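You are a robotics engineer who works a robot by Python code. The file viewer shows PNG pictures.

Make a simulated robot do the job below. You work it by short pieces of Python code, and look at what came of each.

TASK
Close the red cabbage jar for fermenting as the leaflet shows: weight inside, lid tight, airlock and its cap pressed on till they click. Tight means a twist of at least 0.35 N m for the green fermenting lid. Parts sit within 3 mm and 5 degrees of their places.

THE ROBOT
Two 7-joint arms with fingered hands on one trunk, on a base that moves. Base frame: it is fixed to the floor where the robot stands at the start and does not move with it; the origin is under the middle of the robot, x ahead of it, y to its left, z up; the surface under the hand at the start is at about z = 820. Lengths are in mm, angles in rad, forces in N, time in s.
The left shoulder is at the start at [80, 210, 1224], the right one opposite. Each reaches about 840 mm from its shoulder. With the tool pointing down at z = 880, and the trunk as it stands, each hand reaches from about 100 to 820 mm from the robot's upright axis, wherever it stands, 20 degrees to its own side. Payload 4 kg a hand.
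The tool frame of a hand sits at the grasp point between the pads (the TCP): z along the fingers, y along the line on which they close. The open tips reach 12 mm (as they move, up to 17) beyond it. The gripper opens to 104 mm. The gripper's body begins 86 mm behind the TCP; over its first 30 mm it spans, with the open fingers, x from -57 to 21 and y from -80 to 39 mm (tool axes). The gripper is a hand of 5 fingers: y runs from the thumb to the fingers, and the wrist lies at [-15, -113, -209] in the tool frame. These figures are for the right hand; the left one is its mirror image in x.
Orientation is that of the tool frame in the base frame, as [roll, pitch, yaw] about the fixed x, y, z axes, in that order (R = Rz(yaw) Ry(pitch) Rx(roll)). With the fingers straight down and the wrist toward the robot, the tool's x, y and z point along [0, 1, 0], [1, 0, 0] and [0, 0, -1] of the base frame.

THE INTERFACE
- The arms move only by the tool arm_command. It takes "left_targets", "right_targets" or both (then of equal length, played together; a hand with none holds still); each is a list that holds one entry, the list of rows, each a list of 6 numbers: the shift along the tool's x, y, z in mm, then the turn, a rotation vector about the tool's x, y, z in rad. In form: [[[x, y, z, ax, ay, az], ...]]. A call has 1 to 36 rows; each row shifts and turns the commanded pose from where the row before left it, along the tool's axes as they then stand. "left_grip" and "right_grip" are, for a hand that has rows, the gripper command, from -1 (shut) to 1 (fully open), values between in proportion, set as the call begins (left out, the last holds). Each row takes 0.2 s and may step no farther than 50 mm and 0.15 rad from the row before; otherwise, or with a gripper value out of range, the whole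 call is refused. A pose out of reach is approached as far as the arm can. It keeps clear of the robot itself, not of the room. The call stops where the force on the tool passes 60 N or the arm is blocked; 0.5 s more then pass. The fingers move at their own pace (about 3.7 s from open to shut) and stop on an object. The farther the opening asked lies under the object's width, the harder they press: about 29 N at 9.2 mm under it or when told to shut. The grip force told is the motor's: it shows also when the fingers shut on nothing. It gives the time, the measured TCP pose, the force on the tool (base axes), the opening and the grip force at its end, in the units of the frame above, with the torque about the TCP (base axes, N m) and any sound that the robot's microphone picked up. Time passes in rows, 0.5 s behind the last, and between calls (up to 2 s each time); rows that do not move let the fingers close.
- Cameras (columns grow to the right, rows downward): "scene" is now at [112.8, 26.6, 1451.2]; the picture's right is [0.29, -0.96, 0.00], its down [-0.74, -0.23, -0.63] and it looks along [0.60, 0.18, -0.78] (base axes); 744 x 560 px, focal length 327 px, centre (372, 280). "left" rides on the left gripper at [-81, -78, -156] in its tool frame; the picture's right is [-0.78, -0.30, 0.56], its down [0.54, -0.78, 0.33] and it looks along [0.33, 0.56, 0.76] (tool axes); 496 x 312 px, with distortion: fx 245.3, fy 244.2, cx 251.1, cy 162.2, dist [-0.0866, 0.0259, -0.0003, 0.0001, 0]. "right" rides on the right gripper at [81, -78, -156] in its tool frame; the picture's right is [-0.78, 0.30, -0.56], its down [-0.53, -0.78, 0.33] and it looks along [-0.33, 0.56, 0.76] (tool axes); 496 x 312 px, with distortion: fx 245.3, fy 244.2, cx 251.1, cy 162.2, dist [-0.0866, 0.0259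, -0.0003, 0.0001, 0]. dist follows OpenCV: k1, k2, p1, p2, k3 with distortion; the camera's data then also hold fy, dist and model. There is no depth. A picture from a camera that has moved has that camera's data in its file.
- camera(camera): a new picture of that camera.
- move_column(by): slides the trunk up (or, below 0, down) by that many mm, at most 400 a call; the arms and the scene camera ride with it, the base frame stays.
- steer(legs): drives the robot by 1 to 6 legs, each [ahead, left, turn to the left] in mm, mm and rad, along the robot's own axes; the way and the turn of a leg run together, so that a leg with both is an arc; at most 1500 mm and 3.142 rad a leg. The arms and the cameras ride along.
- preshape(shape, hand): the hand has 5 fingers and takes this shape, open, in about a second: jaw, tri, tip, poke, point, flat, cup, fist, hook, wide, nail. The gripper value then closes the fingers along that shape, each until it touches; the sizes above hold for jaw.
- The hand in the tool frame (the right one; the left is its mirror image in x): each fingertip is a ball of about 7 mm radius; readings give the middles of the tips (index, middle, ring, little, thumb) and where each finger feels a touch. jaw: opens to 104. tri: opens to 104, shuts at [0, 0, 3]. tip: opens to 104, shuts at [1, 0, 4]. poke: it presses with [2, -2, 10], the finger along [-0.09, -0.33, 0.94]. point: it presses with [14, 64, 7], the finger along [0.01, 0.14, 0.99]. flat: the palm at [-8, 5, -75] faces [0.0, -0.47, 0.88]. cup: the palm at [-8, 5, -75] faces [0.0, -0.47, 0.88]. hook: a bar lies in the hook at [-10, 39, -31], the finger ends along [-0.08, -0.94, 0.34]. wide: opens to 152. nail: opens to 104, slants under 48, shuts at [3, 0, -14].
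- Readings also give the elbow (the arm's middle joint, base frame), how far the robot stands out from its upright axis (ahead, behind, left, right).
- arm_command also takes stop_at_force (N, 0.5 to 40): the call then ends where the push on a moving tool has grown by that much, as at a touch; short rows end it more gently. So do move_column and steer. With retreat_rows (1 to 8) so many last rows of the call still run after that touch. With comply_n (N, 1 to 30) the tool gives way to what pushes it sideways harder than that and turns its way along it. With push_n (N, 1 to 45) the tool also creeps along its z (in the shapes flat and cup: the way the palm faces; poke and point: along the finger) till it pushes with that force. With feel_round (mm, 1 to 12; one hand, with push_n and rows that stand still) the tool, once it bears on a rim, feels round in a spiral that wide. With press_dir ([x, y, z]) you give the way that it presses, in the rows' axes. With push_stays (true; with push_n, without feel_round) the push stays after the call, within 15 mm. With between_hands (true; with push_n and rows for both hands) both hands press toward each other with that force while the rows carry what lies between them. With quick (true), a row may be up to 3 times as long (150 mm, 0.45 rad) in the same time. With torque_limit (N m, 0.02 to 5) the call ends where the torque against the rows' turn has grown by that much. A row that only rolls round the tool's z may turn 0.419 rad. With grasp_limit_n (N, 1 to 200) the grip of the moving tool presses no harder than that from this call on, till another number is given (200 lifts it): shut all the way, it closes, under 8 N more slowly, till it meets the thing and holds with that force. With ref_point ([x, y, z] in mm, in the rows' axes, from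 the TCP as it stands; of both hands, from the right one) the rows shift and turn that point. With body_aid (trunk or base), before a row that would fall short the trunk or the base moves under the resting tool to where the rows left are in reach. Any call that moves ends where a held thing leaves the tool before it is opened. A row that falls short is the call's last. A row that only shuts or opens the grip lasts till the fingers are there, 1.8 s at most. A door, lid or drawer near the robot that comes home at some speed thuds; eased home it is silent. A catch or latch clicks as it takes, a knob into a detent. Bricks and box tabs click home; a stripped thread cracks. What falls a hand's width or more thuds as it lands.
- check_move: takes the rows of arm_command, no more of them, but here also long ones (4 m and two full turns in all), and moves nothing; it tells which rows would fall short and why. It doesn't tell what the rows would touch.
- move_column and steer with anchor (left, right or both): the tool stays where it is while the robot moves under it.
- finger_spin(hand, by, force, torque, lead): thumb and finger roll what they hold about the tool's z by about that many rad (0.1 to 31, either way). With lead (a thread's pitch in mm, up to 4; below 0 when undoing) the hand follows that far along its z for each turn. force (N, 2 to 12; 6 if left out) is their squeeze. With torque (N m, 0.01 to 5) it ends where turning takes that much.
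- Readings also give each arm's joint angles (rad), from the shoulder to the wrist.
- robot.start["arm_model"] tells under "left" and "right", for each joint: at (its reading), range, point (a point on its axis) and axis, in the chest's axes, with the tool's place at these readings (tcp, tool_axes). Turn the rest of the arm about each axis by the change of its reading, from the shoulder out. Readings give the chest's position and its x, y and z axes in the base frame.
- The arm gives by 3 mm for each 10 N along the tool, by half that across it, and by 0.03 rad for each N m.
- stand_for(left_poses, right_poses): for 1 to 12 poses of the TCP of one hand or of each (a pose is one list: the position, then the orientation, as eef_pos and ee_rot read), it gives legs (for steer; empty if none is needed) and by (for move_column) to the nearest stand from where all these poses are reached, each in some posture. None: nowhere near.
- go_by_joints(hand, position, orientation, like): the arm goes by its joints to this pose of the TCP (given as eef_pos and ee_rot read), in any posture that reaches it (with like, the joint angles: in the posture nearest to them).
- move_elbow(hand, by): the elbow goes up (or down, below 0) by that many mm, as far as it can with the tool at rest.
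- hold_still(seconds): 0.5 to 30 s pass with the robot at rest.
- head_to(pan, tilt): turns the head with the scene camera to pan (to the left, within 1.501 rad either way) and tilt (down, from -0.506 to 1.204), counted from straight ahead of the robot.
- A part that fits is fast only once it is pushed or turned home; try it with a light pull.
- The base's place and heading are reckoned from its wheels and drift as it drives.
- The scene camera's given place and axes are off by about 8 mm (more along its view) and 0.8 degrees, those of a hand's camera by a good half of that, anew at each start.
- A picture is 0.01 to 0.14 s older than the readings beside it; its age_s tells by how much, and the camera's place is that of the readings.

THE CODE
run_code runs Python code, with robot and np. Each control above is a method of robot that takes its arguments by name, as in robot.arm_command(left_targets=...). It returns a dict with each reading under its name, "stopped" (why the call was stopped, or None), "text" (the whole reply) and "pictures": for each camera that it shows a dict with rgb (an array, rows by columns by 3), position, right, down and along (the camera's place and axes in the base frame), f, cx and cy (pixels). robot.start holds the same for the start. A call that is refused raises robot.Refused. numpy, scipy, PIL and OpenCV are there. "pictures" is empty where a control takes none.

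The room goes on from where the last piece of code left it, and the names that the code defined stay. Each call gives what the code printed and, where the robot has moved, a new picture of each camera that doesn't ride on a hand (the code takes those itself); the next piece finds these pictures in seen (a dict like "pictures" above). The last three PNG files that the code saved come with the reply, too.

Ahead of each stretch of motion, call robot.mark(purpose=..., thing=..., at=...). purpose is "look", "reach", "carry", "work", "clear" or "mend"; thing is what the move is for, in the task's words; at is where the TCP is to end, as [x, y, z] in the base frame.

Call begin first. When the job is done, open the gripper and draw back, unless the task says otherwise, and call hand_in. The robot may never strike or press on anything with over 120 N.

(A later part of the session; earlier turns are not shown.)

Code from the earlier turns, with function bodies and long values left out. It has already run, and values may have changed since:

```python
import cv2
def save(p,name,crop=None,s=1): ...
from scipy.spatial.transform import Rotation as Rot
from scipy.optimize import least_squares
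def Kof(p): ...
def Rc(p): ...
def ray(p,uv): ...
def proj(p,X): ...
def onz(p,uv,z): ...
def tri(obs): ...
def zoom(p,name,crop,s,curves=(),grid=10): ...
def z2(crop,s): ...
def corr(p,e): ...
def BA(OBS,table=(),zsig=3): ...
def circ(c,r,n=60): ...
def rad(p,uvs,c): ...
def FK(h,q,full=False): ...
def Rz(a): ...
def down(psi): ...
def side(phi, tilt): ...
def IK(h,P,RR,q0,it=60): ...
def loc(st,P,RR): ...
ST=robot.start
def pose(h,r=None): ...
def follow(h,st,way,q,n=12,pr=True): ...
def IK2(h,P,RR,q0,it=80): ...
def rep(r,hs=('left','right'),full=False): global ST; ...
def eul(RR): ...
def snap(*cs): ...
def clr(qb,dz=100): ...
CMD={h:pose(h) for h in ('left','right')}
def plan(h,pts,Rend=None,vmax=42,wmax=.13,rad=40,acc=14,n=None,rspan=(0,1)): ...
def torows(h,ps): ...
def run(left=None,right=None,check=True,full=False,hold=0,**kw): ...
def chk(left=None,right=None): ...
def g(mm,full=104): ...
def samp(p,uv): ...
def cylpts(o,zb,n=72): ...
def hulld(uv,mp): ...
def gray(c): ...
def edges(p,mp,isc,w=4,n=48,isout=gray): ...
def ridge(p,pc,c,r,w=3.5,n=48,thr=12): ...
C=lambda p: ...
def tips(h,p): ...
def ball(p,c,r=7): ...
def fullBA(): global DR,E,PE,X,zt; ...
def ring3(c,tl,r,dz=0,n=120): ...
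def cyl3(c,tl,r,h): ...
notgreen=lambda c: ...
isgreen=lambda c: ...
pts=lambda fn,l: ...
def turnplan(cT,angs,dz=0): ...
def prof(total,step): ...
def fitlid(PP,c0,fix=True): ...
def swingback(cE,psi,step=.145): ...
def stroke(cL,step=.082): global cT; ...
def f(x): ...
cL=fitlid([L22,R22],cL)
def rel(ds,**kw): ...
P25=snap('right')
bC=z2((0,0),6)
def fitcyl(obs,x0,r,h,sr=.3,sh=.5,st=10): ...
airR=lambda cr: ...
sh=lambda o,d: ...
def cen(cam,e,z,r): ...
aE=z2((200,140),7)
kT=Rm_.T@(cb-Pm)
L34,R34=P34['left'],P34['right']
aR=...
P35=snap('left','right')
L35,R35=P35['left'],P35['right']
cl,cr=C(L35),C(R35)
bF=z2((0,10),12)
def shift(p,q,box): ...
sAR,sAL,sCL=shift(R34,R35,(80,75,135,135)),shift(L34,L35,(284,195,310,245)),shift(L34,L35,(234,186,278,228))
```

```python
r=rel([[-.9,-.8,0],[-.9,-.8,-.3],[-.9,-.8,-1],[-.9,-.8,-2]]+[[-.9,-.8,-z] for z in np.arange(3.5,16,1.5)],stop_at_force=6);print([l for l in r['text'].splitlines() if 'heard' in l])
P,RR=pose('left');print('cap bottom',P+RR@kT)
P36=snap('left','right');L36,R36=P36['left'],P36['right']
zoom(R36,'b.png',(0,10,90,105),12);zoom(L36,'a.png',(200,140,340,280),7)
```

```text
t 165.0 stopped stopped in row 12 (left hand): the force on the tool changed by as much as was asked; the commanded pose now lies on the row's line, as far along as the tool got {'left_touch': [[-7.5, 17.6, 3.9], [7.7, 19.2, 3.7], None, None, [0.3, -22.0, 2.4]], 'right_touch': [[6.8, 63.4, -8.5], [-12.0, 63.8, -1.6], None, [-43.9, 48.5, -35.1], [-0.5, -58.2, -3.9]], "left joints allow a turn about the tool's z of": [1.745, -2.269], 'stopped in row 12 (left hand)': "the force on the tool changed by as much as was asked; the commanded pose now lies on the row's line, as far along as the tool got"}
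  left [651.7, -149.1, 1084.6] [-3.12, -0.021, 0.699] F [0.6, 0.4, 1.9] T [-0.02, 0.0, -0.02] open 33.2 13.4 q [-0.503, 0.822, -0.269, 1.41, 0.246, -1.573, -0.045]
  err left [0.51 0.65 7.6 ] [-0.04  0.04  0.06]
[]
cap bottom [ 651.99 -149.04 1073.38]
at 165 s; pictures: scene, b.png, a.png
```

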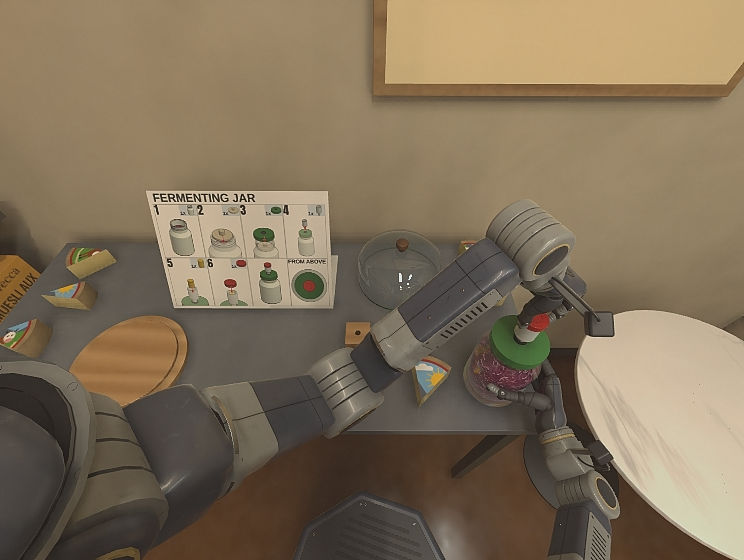

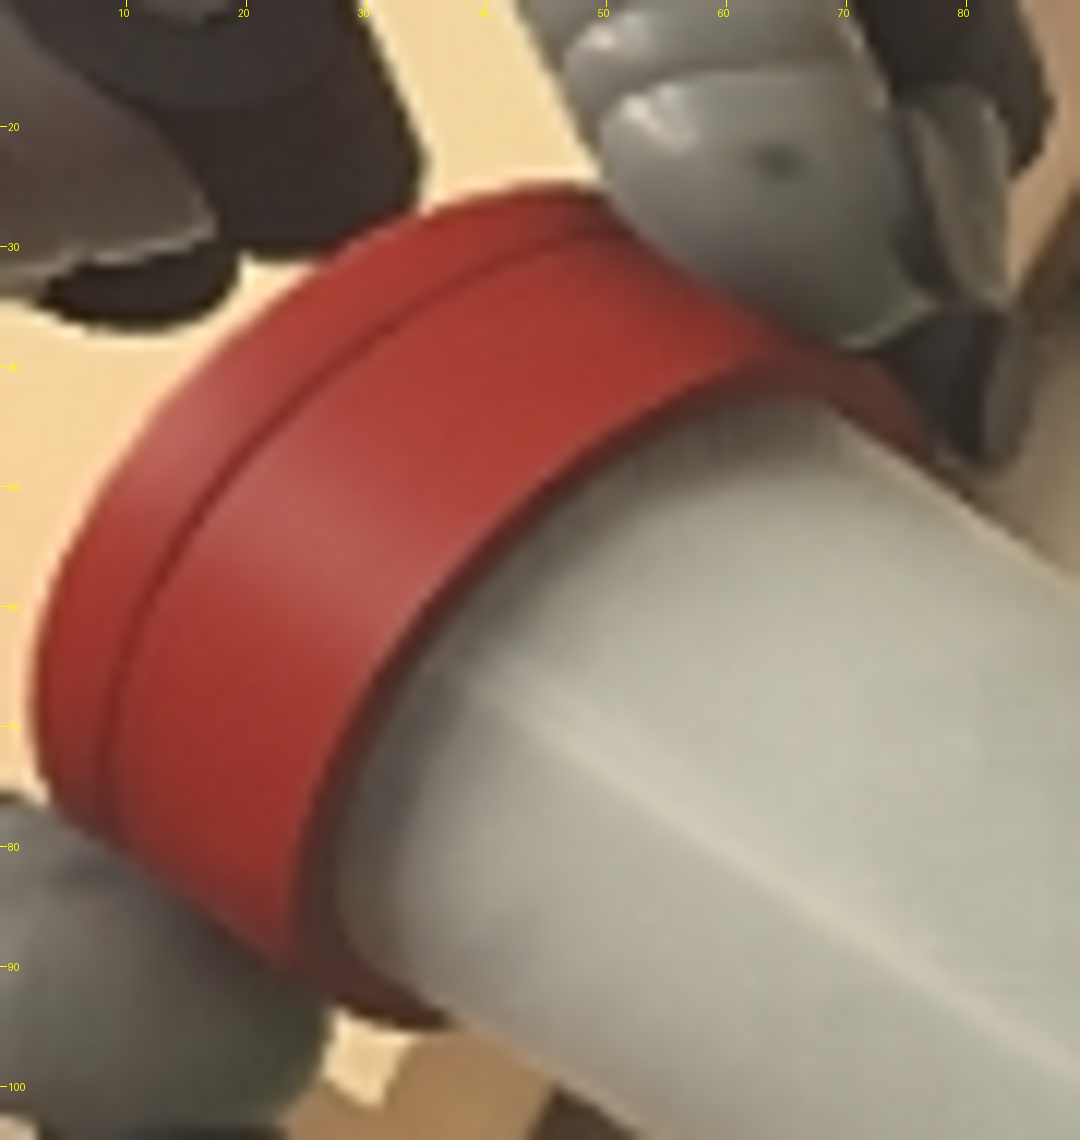

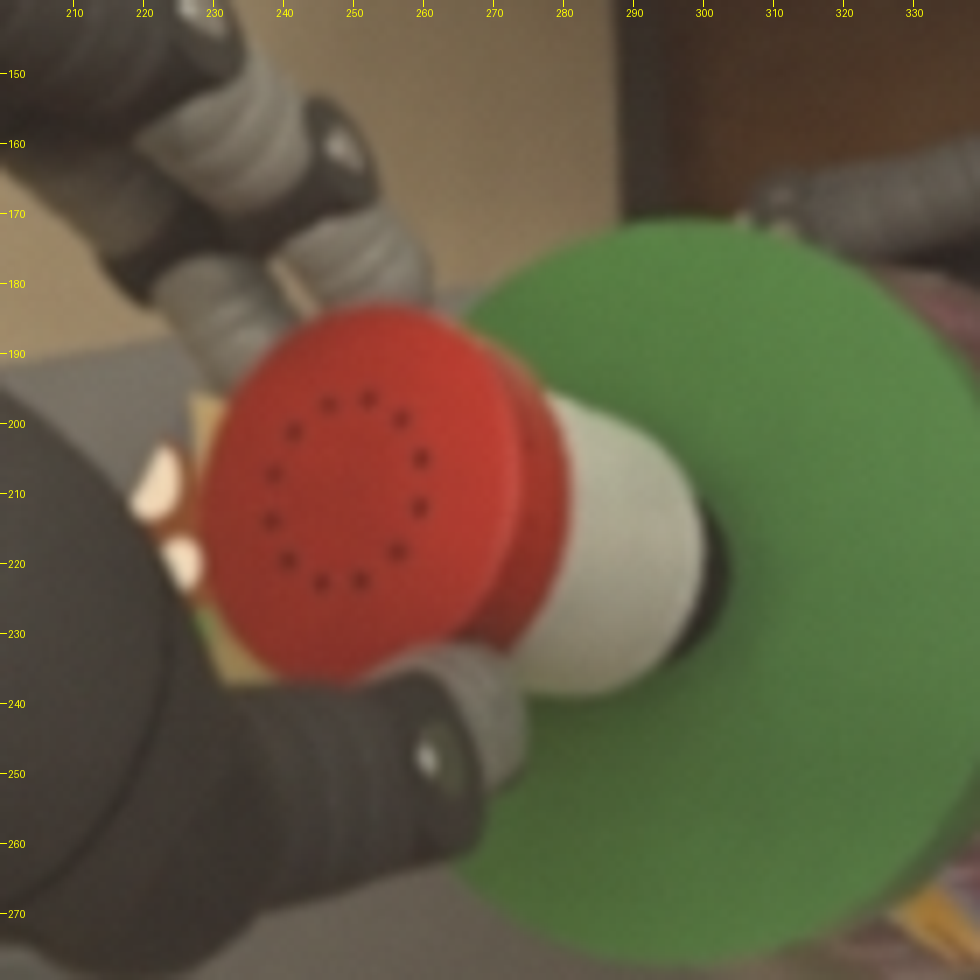

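```python
r=rel([[0,0,-z] for z in np.arange(1.2,10,1.2)],stop_at_force=13,left_grip=-1,grasp_limit_n=20,hold=1);print([l for l in r['text'].splitlines() if 'heard' in l])
P,RR=pose('left');print('cap bottom',P+RR@kT)
P37=snap('left','right');L37,R37=P37['left'],P37['right']
zoom(R37,'b.png',(0,10,90,105),12)
```

```text
t 167.0 stopped None {'left_touch': [[-7.4, 17.6, 3.8], [7.6, 17.8, 2.5], None, None, [1.6, -21.6, 2.8]], 'right_touch': [[6.7, 62.6, -7.2], [-10.8, 63.8, -2.4], None, [-44.3, 54.7, -26.1], [-0.4, -57.9, -3.2]], "left joints allow a turn about the tool's z of": [1.745, -2.269], 'heard': 'snap'}
  left [651.3, -149.0, 1082.1] [-3.128, -0.023, 0.7] F [-2.9, 2.3, 12.8] T [-0.03, -0.01, 0.0] open 32.1 19.9 q [-0.499, 0.81, -0.269, 1.408, 0.246, -1.553, -0.051]
  err left [-0.4  0.1  7.1] [-0.28 -0.38  0.05]
['heard: snap']
cap bottom [ 651.67 -149.   1070.88]
at 167 s; pictures: scene, b.png
```

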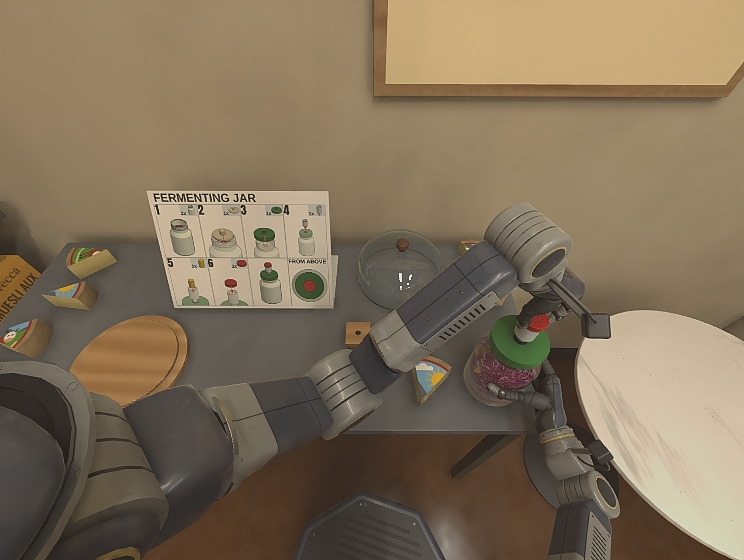

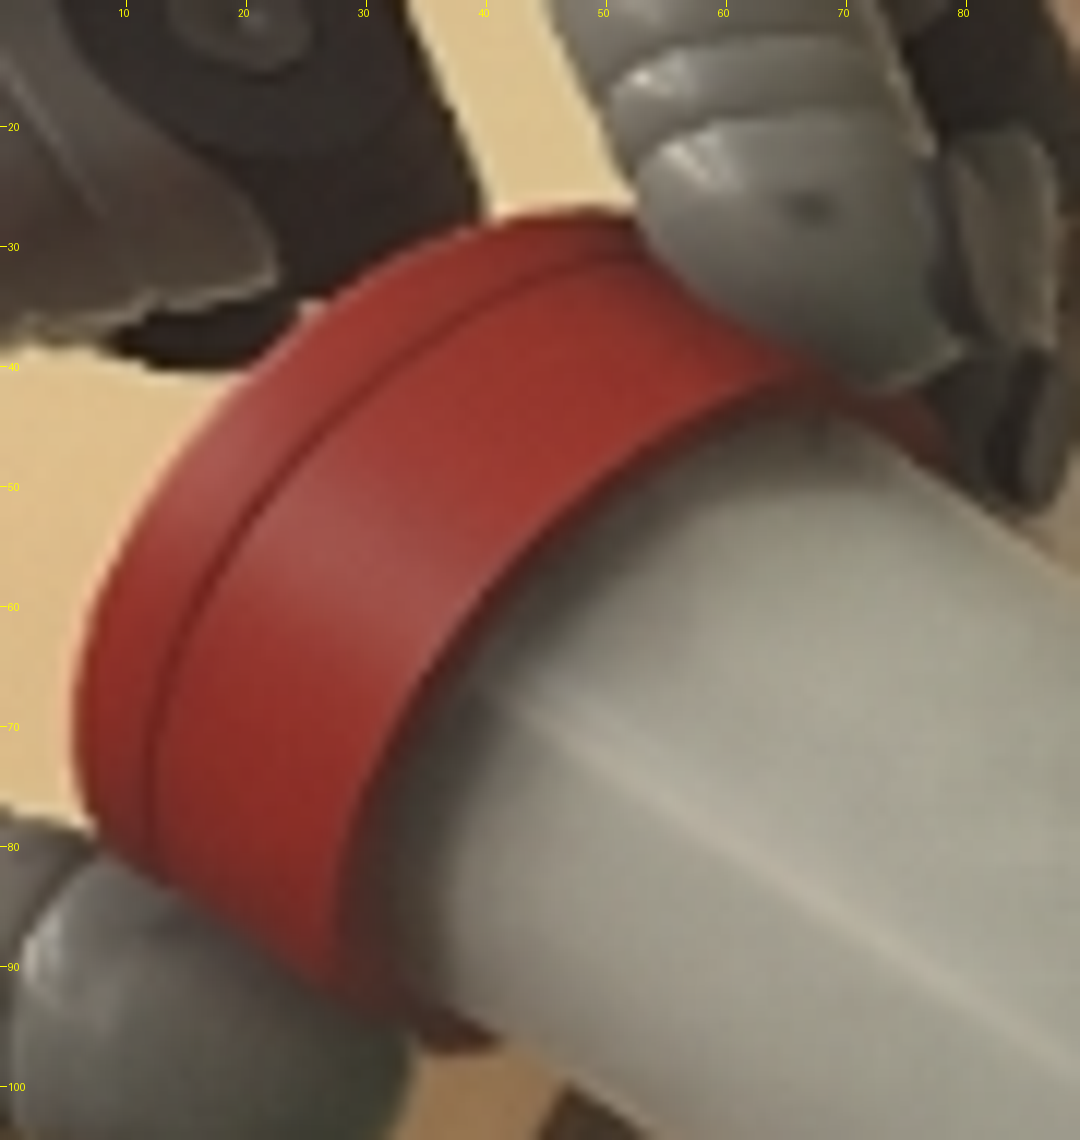

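```python
r=rel([[0,0,z] for z in (3,6,8,9,9.7)],hold=2);print([l for l in r['text'].splitlines() if 'heard' in l])
P38=snap('left','right');L38,R38=P38['left'],P38['right']
zoom(R38,'b.png',(0,10,240,230),5)
print('cap',shift(R37,R38,(8,32,50,76)),'cup',shift(R37,R38,(80,75,128,135)),'lid',shift(R37,R38,(160,55,215,110)),'cup vs first seat',shift(R25,R38,(88,80,128,135)),shift(R25,R38,(160,55,215,110))) if 'R25' in dir() else None
R25=P25['right'];print('cap',shift(R37,R38,(8,32,50,76)),'cup',shift(R37,R38,(80,75,128,135)),'lid',shift(R37,R38,(160,55,215,110)),'cup, lid vs first seat',shift(R25,R38,(88,80,128,135)),shift(R25,R38,(160,55,215,110)))
```

```text
t 168.7 stopped None {'left_mean force': [-0.16, -0.37, 0.56], 'left_touch': [[-7.3, 18.6, 3.8], [7.3, 18.0, 2.7], None, None, [0.0, -20.8, 1.6]], 'right_mean force': [-0.82, 0.73, -0.05], 'right_touch': [[6.3, 64.0, -7.9], [-11.2, 63.6, -1.6], None, [-43.6, 56.2, -25.3], [0.0, -58.1, -2.6]], "left joints allow a turn about the tool's z of": [1.745, -2.269], 'heard': 'pop'}
  left [652.1, -149.6, 1082.6] [-3.118, -0.021, 0.699] F [0.5, 0.0, 0.5] T [-0.01, -0.04, 0.01] open 31.6 19.8 q [-0.501, 0.822, -0.269, 1.407, 0.248, -1.571, -0.047]
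  err left [ 0.8 -0.6 -9.2] [ 0.36  0.46 -0.04]
['heard: pop']
cap [-2.66 -2.25] cup [-2.86 -1.02] lid [-0.82  0.06] cup, lid vs first seat [-0.56 -1.64] [ 0.81 -0.25]
at 169 s; pictures: scene, b.png
```

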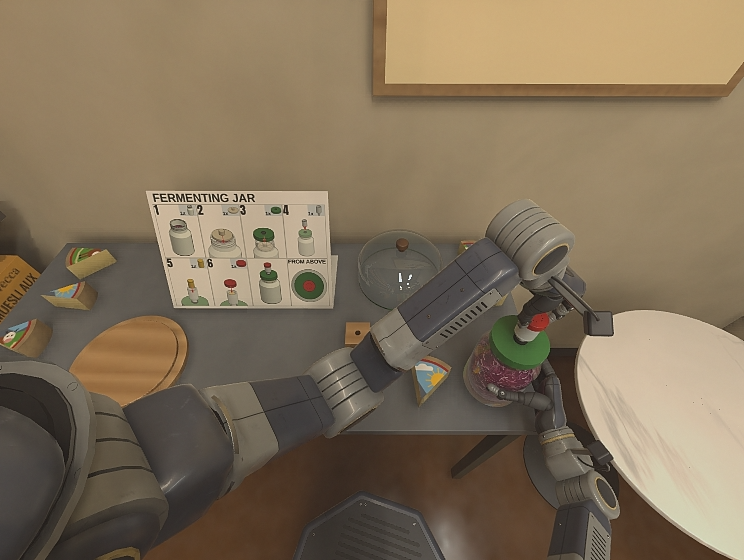

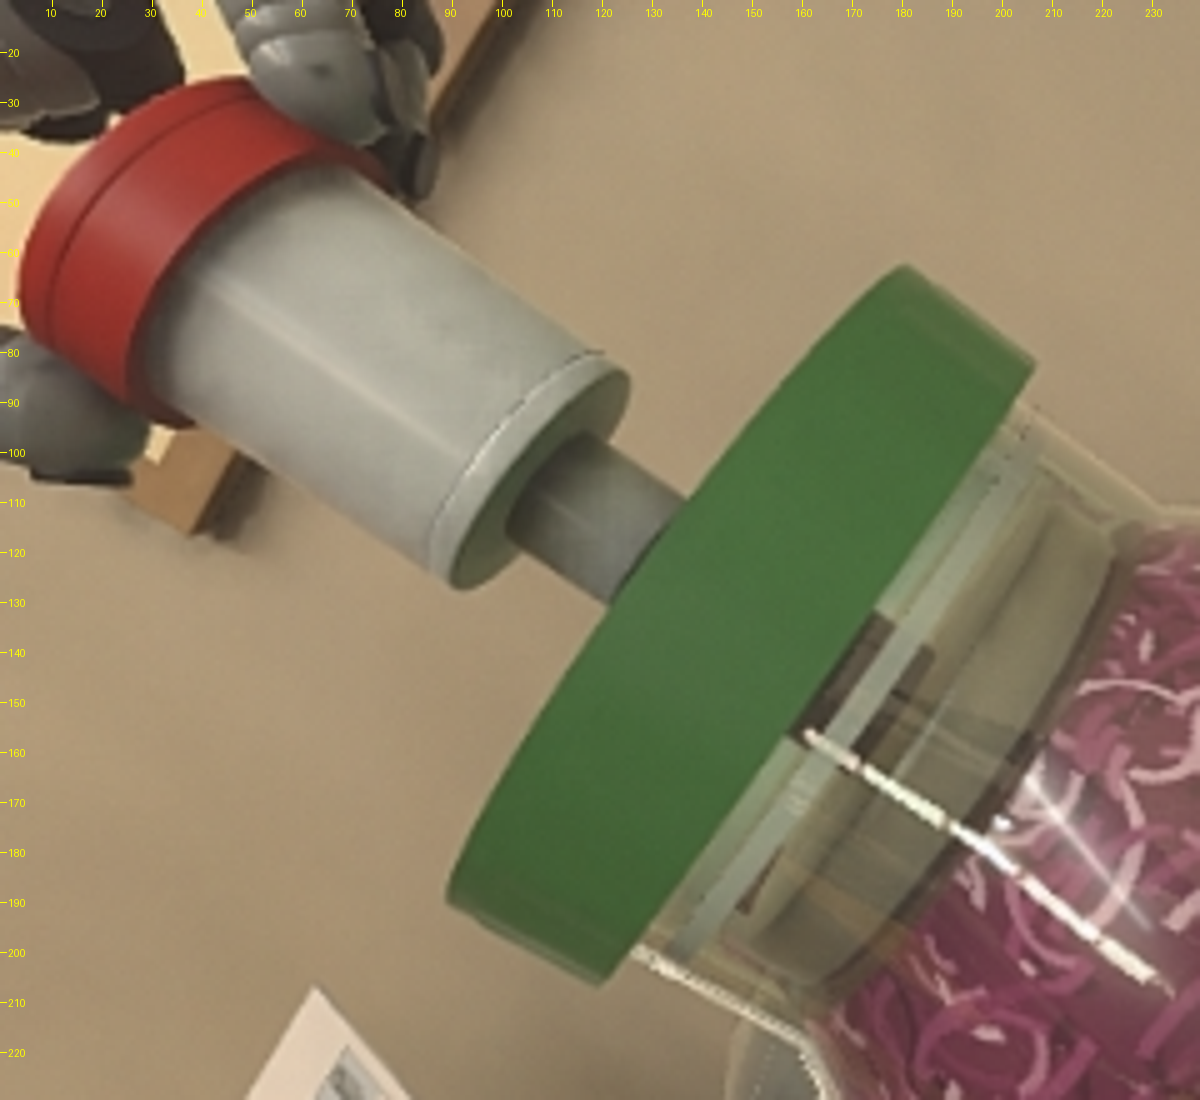

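```python
P,RR=CMD['left'];PSEAT=P.copy()
robot.mark(purpose='mend',thing='airlock',at=(P+[0,0,14]).tolist())
r=rel([[0,0,z] for z in (1.5,4.5,8.5,12,14)],hold=1);print([l for l in r['text'].splitlines() if 'heard' in l])
P39=snap('left','right');L39,R39=P39['left'],P39['right']
zoom(R39,'b.png',(0,0,240,220),5);zoom(L39,'a.png',(200,140,360,300),6)
```

```text
t 170.0 stopped None {'left_touch': [[-7.5, 18.4, 3.6], [6.5, 18.9, 3.4], None, None, [-0.6, -20.6, 1.9]], 'right_touch': [[6.7, 62.7, -8.6], [-10.8, 63.7, -0.9], None, [-44.5, 47.3, -34.3], [0.2, -57.3, -2.6]], "left joints allow a turn about the tool's z of": [1.745, -2.269]}
  left [651.7, -148.4, 1096.6] [-3.118, -0.021, 0.699] F [-0.6, -0.1, -0.9] T [0.0, 0.0, 0.03] open 31.9 20.0 q [-0.504, 0.853, -0.265, 1.41, 0.253, -1.604, -0.042]
  err left [-0.4  1.2  0. ] [ 0.  0. -0.]
[]
at 170 s; pictures: scene, b.png, a.png
```

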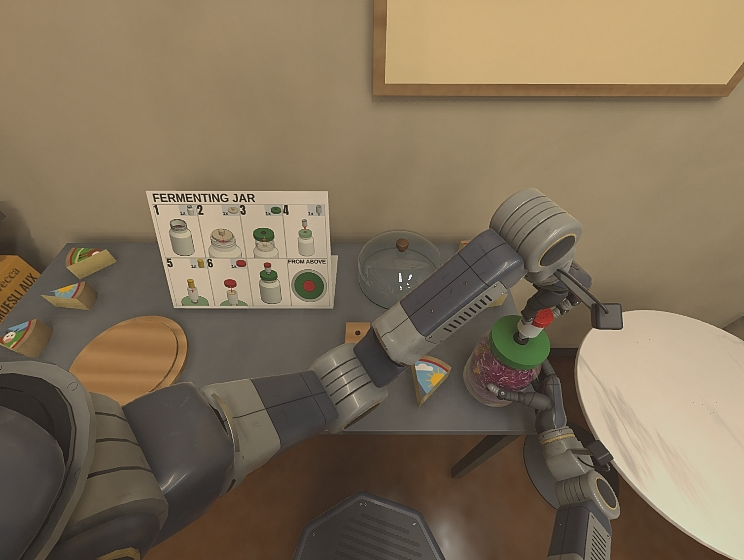

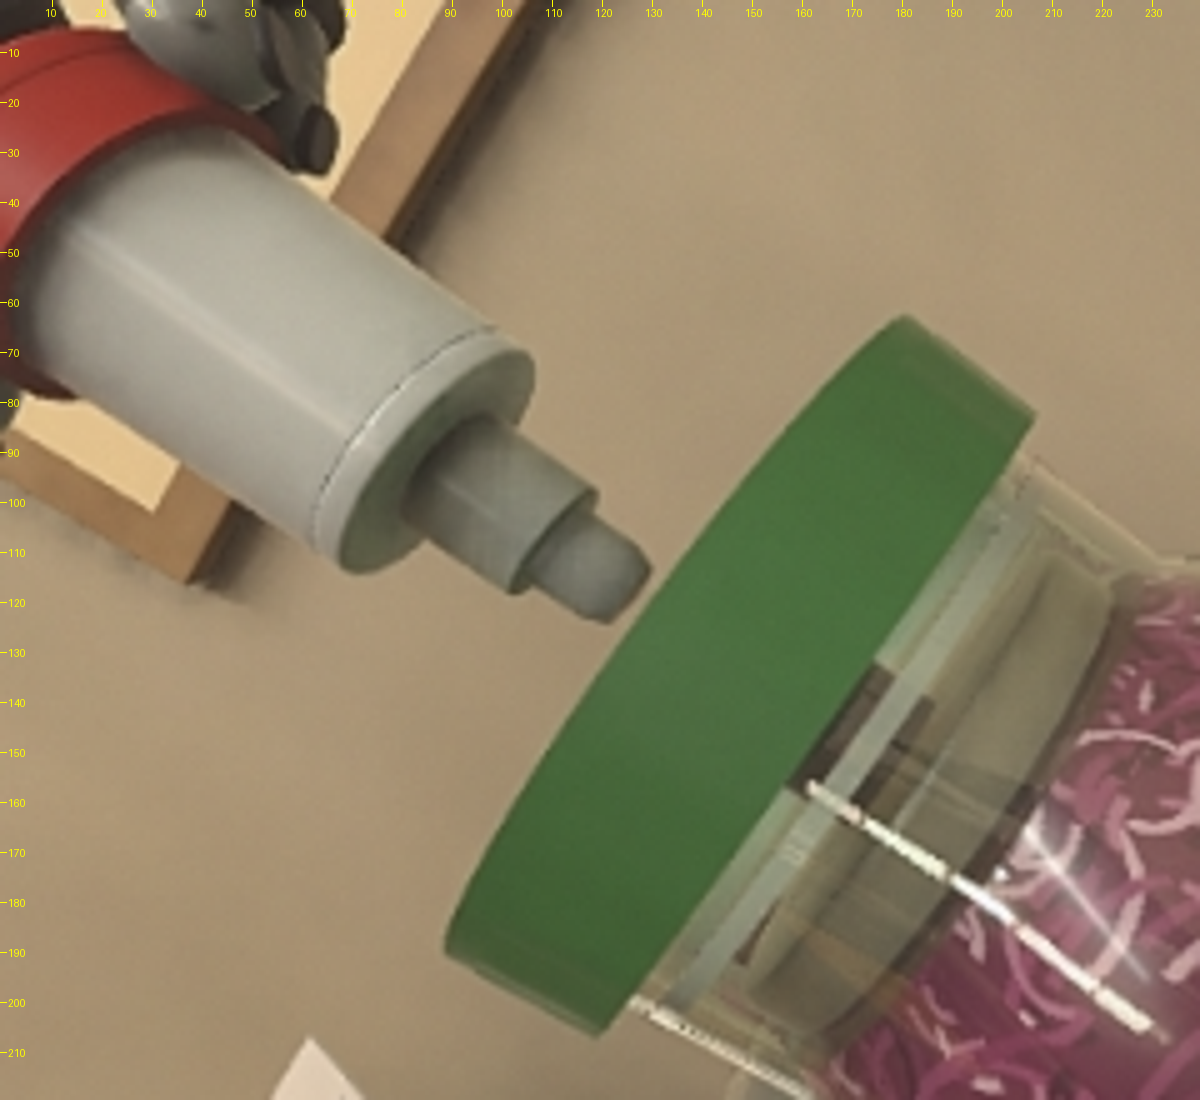

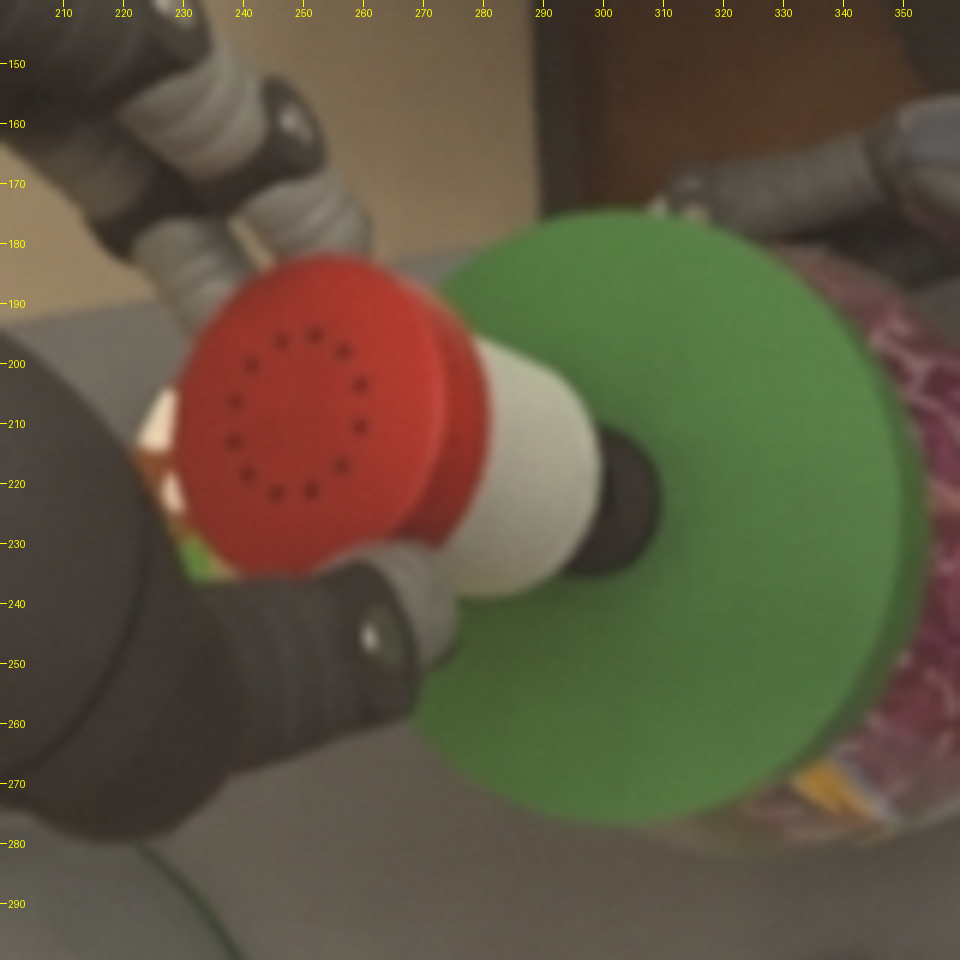

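```python
aG=z2((200,140),6);bG=z2((0,0),5);cl,cr=C(L39),C(R39)
capL=pts(aG,[(330,254),(385,272),(430,325),(446,400),(436,470),(260,579),(205,548),(175,480),(178,405),(210,325),(270,270)])
sL=pts(aG,[(500,345),(550,368),(588,412),(602,470),(588,535),(545,583),(490,597)])
sR=pts(bG,[(350,216),(450,292),(130,432),(260,512)])
bR=pts(bG,[(520,349),(535,380),(525,415),(358,574),(338,548),(360,482),(420,405),(480,357)])
def f(x):
    c,tl=x[:3],x[3:5];ax=lambda d:ring3(c,tl,0,-d)[0];r=17.87;h=46.1
    return np.r_[hulld(capL,proj(cl,ring3(c,tl,20.6,x[5]))),hulld(sL,proj(cl,cyl3(c,tl,r,h))),hulld(sR,proj(cr,cyl3(c,tl,r,h))),hulld(bR,proj(cr,ring3(c,tl,r,-h))),
      proj(cr,ax(62))[0]-bG(553,540),proj(cr,ax(73.75))[0]-bG(631,596),(x[5]-2.7)*2]
s=least_squares(f,[650,-149,1096,0,0,2.7],x_scale='jac');AL=s.x;print(AL,np.degrees(AL[3:5]),s.fun.std())
tip=ring3(AL[:3],AL[3:5],0,-73.75)[0];print('tip',tip)
cL=fitlid([L39,R39],cL)
```

```text
[ 650.34 -150.39 1096.76    0.02    0.02    2.54] [1.06 1.14] 0.33634307535575203
tip [ 648.87 -149.02 1023.04]
lid [ 649.86 -149.05 1014.82] [-0.  0.] [45, 68] 0.3521305992939972
at 170 s; pictures: none, as the robot has not moved
```

```python
Pm,Rm_=pose('left');tT=Rm_.T@(tip-Pm)
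P,RR=CMD['left'];c=P+RR@tT;pl=[];d=np.r_[cL[:2]-tip[:2],0]
for t,z in [(.5,1),(1,2.5),(1,4.5)]+[(1,z) for z in np.arange(6.5,23,2)]:
    r=Rot.from_rotvec(-t*np.r_[AL[3:5]-np.radians([0,.4]),0]).as_matrix()@RR
    pl.append((c+t*d-[0,0,z]-r@tT,r))
robot.mark(purpose='mend',thing='airlock',at=(PSEAT-[0,0,1.5]).tolist())
r=run(pl,stop_at_force=10);print([l for l in r['text'].splitlines() if 'heard' in l])
P40=snap('left','right');L40,R40=P40['left'],P40['right']
P,RR=pose('left');print('tip',P+RR@tT)
def seat(Rn): 
    cu,li=shift(R25,Rn,(88,80,128,135)),shift(R25,Rn,(160,55,215,110));print('cup vs first seat, px',cu-li,'cap vs cup',shift(R37,Rn,(8,32,50,76))-shift(R37,Rn,(80,75,128,135)))
seat(R37);seat(R38);seat(R40)
zoom(R40,'b.png',(0,10,240,230),5)
```

```text
t 173.1 stopped stopped in row 12 (left hand): the force on the tool changed by as much as was asked; the commanded pose now lies on the row's line, as far along as the tool got {'left_touch': [[-6.2, 18.2, 3.8], [8.0, 19.1, 2.4], None, None, [0.2, -21.0, 1.4]], 'right_touch': [[5.8, 62.5, -7.8], [-10.6, 64.3, -2.3], None, [-43.9, 47.5, -33.5], [0.3, -57.8, -4.1]], "left joints allow a turn about the tool's z of": [1.745, -2.269], 'heard': 'snap', 'stopped in row 12 (left hand)': "the force on the tool changed by as much as was asked; the commanded pose now lies on the row's line, as far along as the tool got"}
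  left [652.2, -148.6, 1081.1] [3.137, -0.022, 0.698] F [-1.1, -1.2, 1.7] T [-0.03, 0.04, 0.01] open 31.9 19.2 q [-0.494, 0.796, -0.267, 1.435, 0.248, -1.548, -0.054]
  err left [ 0.22 -0.81  6.99] [-0.14 -0.35 -0.09]
['heard: snap']
tip [ 650.76 -150.76 1007.52]
cup vs first seat, px [ 0.58 -0.27] cap vs cup [0. 0.]
cup vs first seat, px [-1.36 -1.39] cap vs cup [ 0.2  -1.23]
cup vs first seat, px [ 0.62 -0.32] cap vs cup [-0.88  0.93]
at 173 s; pictures: scene, b.png
```

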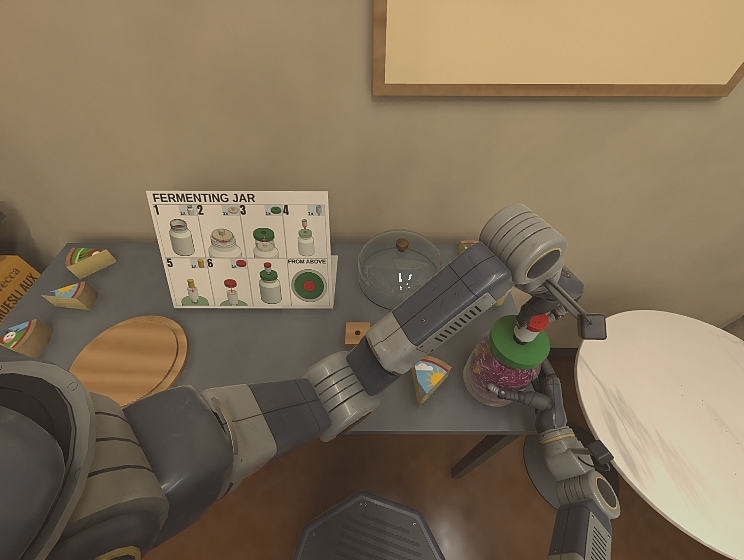

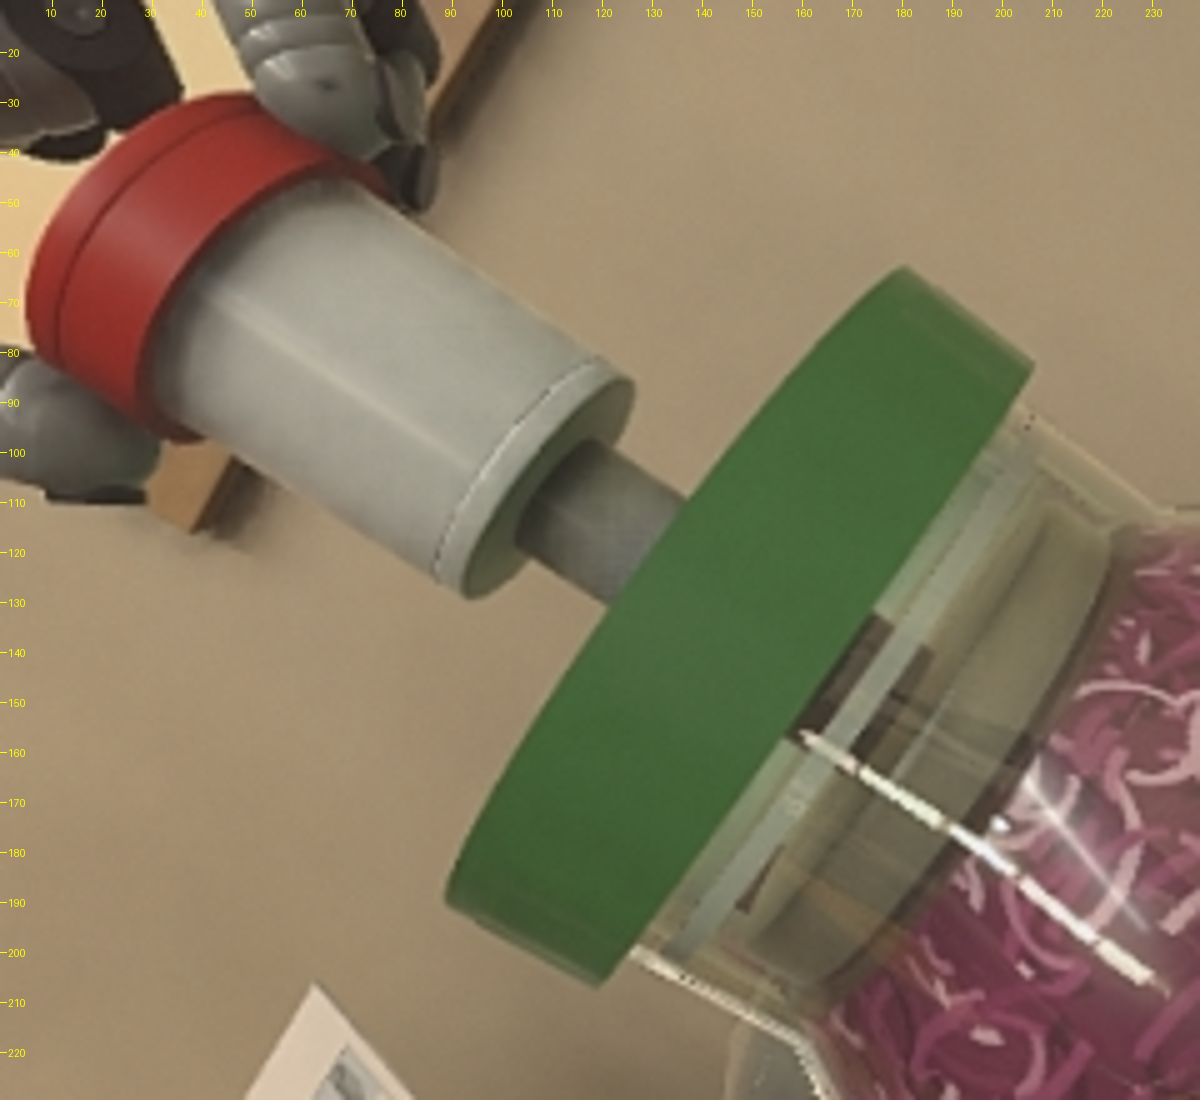

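```python
robot.mark(purpose='work',thing='airlock',at=(CMD['left'][0]+[0,0,.5]).tolist())
r=rel([[-.1,-.1,.5],[-.2,-.2,1],[-.25,-.25,1.4]],hold=3);print(r.get('heard'))
fz=r['left_mean force'][2]
if fz>-.8 and not r.get('heard'):
    dz=min((fz+1.2)/1.6,1.6)
    r=rel([[0,0,dz/2],[0,0,dz]],hold=3);print(r.get('heard'))
P41=snap('right');seat(P41['right'])
```

```text
t 174.4 stopped None {'left_mean force': [-1.68, -2.16, 0.43], 'left_touch': [[-7.6, 18.4, 4.3], [7.5, 18.7, 2.8], None, None, [0.0, -20.9, 2.5]], 'right_mean force': [0.02, -0.38, 0.2], 'right_touch': [[6.1, 63.0, -7.6], [-11.4, 63.0, -1.8], None, [-43.5, 47.8, -33.8], [-1.0, -58.2, -4.1]], "left joints allow a turn about the tool's z of": [1.745, -2.269]}
  left [652.1, -148.4, 1081.3] [3.138, -0.022, 0.698] F [-1.5, -2.2, 1.0] T [-0.01, 0.0, -0.01] open 31.9 19.8 q [-0.494, 0.796, -0.267, 1.436, 0.248, -1.55, -0.054]
  err left [ 0.15  0.45 -1.2 ] [0.04 0.04 0.  ]
None
t 175.5 stopped None {'left_mean force': [-2.49, -0.02, -1.46], 'left_touch': [[-7.4, 17.6, 2.7], [7.1, 18.9, 3.4], None, None, [0.0, -22.3, 2.0]], 'right_mean force': [1.07, -0.7, -0.12], 'right_touch': [[5.9, 61.7, -7.1], [-10.9, 63.4, -1.3], None, [-44.3, 47.7, -32.3], [-0.3, -58.0, -4.0]], "left joints allow a turn about the tool's z of": [1.745, -2.269]}
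  left [651.7, -148.4, 1081.5] [-3.138, -0.021, 0.699] F [-2.6, 0.3, -0.6] T [-0.04, 0.01, -0.01] open 31.9 19.9 q [-0.496, 0.799, -0.269, 1.433, 0.248, -1.555, -0.051]
  err left [-0.31  0.27 -1.54] [0.3  0.33 0.07]
None
cup vs first seat, px [ 0.27 -0.47] cap vs cup [-0.99 -0.62]
at 176 s; pictures: scene
```

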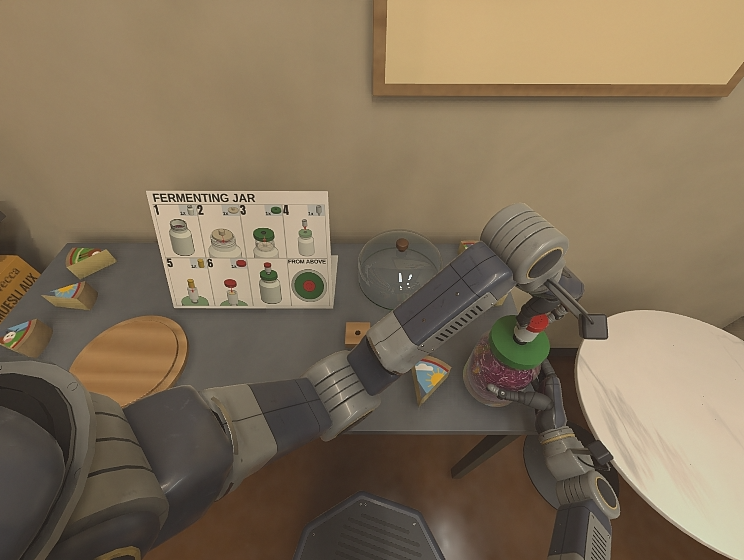

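```python
P,RR=CMD['left']
robot.mark(purpose='clear',thing='airlock cap',at=[580,60,1170])
r=rel([[-.5,0,-1.3]],left_grip=g(66),hold=6);print(r.get('heard'))
assert not r.get('heard') and ST['left_opening']>55
CMD['right']=pose('right')
robot.mark(purpose='clear',thing='red cabbage jar',at=[585,-285,950])
r=run(None,[],right_grip=1,hold=1);print(r.get('heard'))
P42=snap();save(P42['right'],'b.png',None,2);seat(P42['right'])
```

```text
t 177.0 stopped None {'left_mean force': [-0.14, -0.02, -0.04], 'right_mean force': [-0.34, 0.4, 0.03], 'right_touch': [[6.3, 62.0, -7.4], [-10.1, 62.9, -0.6], None, [-45.0, 47.1, -35.0], [0.0, -58.6, -4.2]], "left joints allow a turn about the tool's z of": [1.745, -2.269]}
  left [651.2, -148.1, 1082.7] [-3.141, -0.022, 0.698] F [-0.6, -0.3, 0.3] T [0.0, -0.04, -0.04] open 64.9 0.0 q [-0.496, 0.798, -0.269, 1.435, 0.246, -1.553, -0.051]
  err left [-0.19  0.46  1.58] [ 0.09  0.04 -0.02]
None
t 178.2 stopped None {'left_mean force': [-0.02, 0.15, 0.13], 'right_mean force': [-0.2, 0.22, -0.16], "right joints allow a turn about the tool's z of": [3.142, -1.222]}
  right [645.5, -152.8, 919.9] [2.553, -1.555, 1.708] F [-0.2, -0.3, 0.6] T [0.01, 0.01, -0.01] open 150.8 0.0 q [0.808, -0.145, -0.332, 1.222, 1.85, -1.009, -0.597]
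  err right [ 0.3 -0.5  0. ] [ 0.   -0.03 -0.29]
None
cup vs first seat, px [0.52 0.01] cap vs cup [ 1.38 -2.31]
at 178 s; pictures: scene, b.png
```

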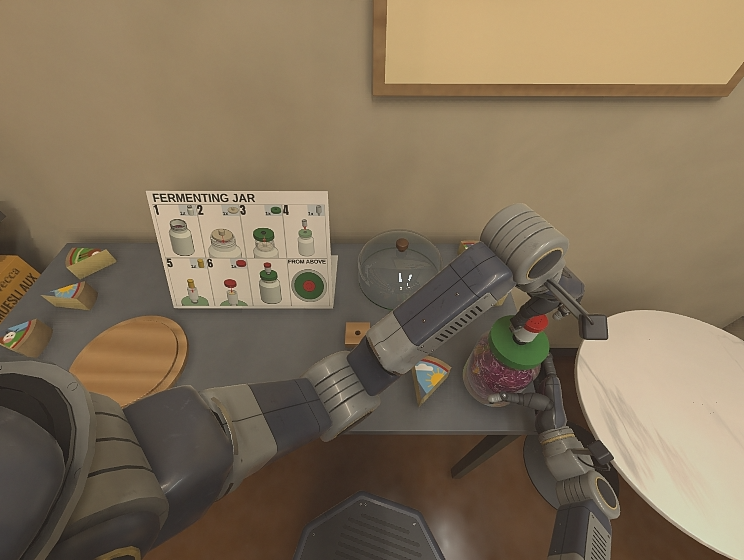

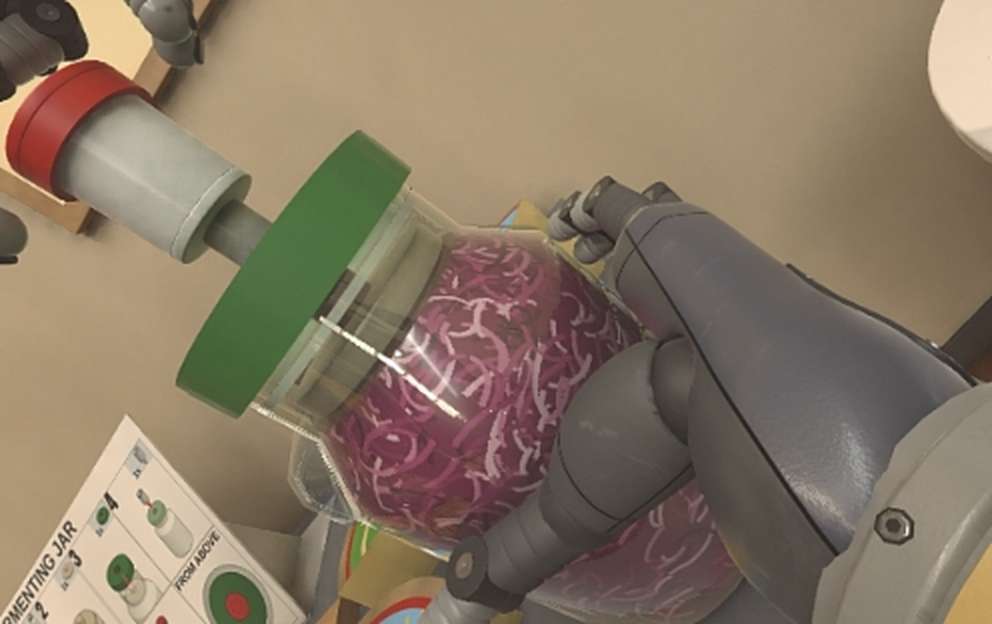

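```python
P,RR=CMD['left'];Q,RQ=CMD['right']
pl=plan('left',[P+[0,0,70],[570,70,1160]],down(-30),n=14,rad=35,acc=10)
pr=plan('right',[Q-RQ[:,2]*90,Q-RQ[:,2]*160+[0,0,40]],RQ,n=14,acc=10)
r=chk(pl,pr);assert 'every row is in reach' in r
robot.mark(purpose='clear',thing='red cabbage jar',at=[570,70,1160])
r=run(pl,pr,left_grip=1,right_grip=1);print(r.get('heard'))
P43=snap();R43,S43=P43['right'],P43['scene']
cL=fitlid([R43,S43],cL,fix=False)
isred=lambda c:c[0]>c[1]*1.7
for PP in (P42,P43):
    p=PP['right'];c=fitlid([p,PP['scene']],cL)
    zoom(p,'a.png' if PP is P42 else 'b.png',(0,10,260,240) if PP is P42 else (40,100,240,280),4 if PP is P42 else 6,[proj(C(p),np.r_[circ(c+[0,0,69],20.6,30),circ(c+[0,0,57.5],20.6,30),circ(c+[0,0,20.5],17.9,30),circ(c,50.7,40),circ(c+[0,0,-42.5],38.8,40)])])
zoom(S43,'c.png',(330,220,580,440),4)
```

```text
every row is in reach
left fingertips at the last pose, as now bent (base frame): [[599.0, 43.0, 1157.0], [609.0, 58.0, 1157.0], [576.0, 95.0, 1216.0], [581.0, 106.0, 1223.0], [534.0, 91.0, 1158.0]]
right fingertips at the last pose, as now bent (base frame): [[643.0, -344.0, 969.0], [644.0, -344.0, 952.0], [643.0, -348.0, 935.0], [629.0, -364.0, 918.0], [496.0, -273.0, 961.0]]
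t 181.5 stopped None {"left joints allow a turn about the tool's z of": [3.665, -2.094], "right joints allow a turn about the tool's z of": [2.967, -1.047]}
  left [569.8, 71.9, 1159.8] [3.138, -0.003, 1.044] F [0.5, -0.7, -1.3] T [0.02, -0.04, -0.03] open 103.8 0.1 q [0.37, 0.862, -0.749, 2.187, 0.705, -2.0, 0.435]
  right [575.6, -297.8, 962.0] [2.469, -1.554, 1.791] F [-0.1, -0.9, -0.2] T [0.02, 0.01, 0.02] open 151.6 0.0 q [1.002, -0.037, 0.049, 1.29, 1.583, -1.524, -0.335]
  err left [-0.2  1.9 -0.2] [ 0.05 -0.26 -0.18]
  err right [-0.36 -1.13 -0.03] [-0.04 -0.11 -0.23]
None
lid [ 649.25 -146.52 1013.46] [ 0.49 -0.29] [70, 41] 0.18422864486747698
lid [ 648.52 -146.47 1013.54] [-0.  0.] [66, 42] 0.31593194132474595
lid [ 649.31 -146.45 1013.29] [ 0. -0.] [70, 41] 0.33183699739931855
at 182 s; pictures: scene, a.png, b.png, c.png
```

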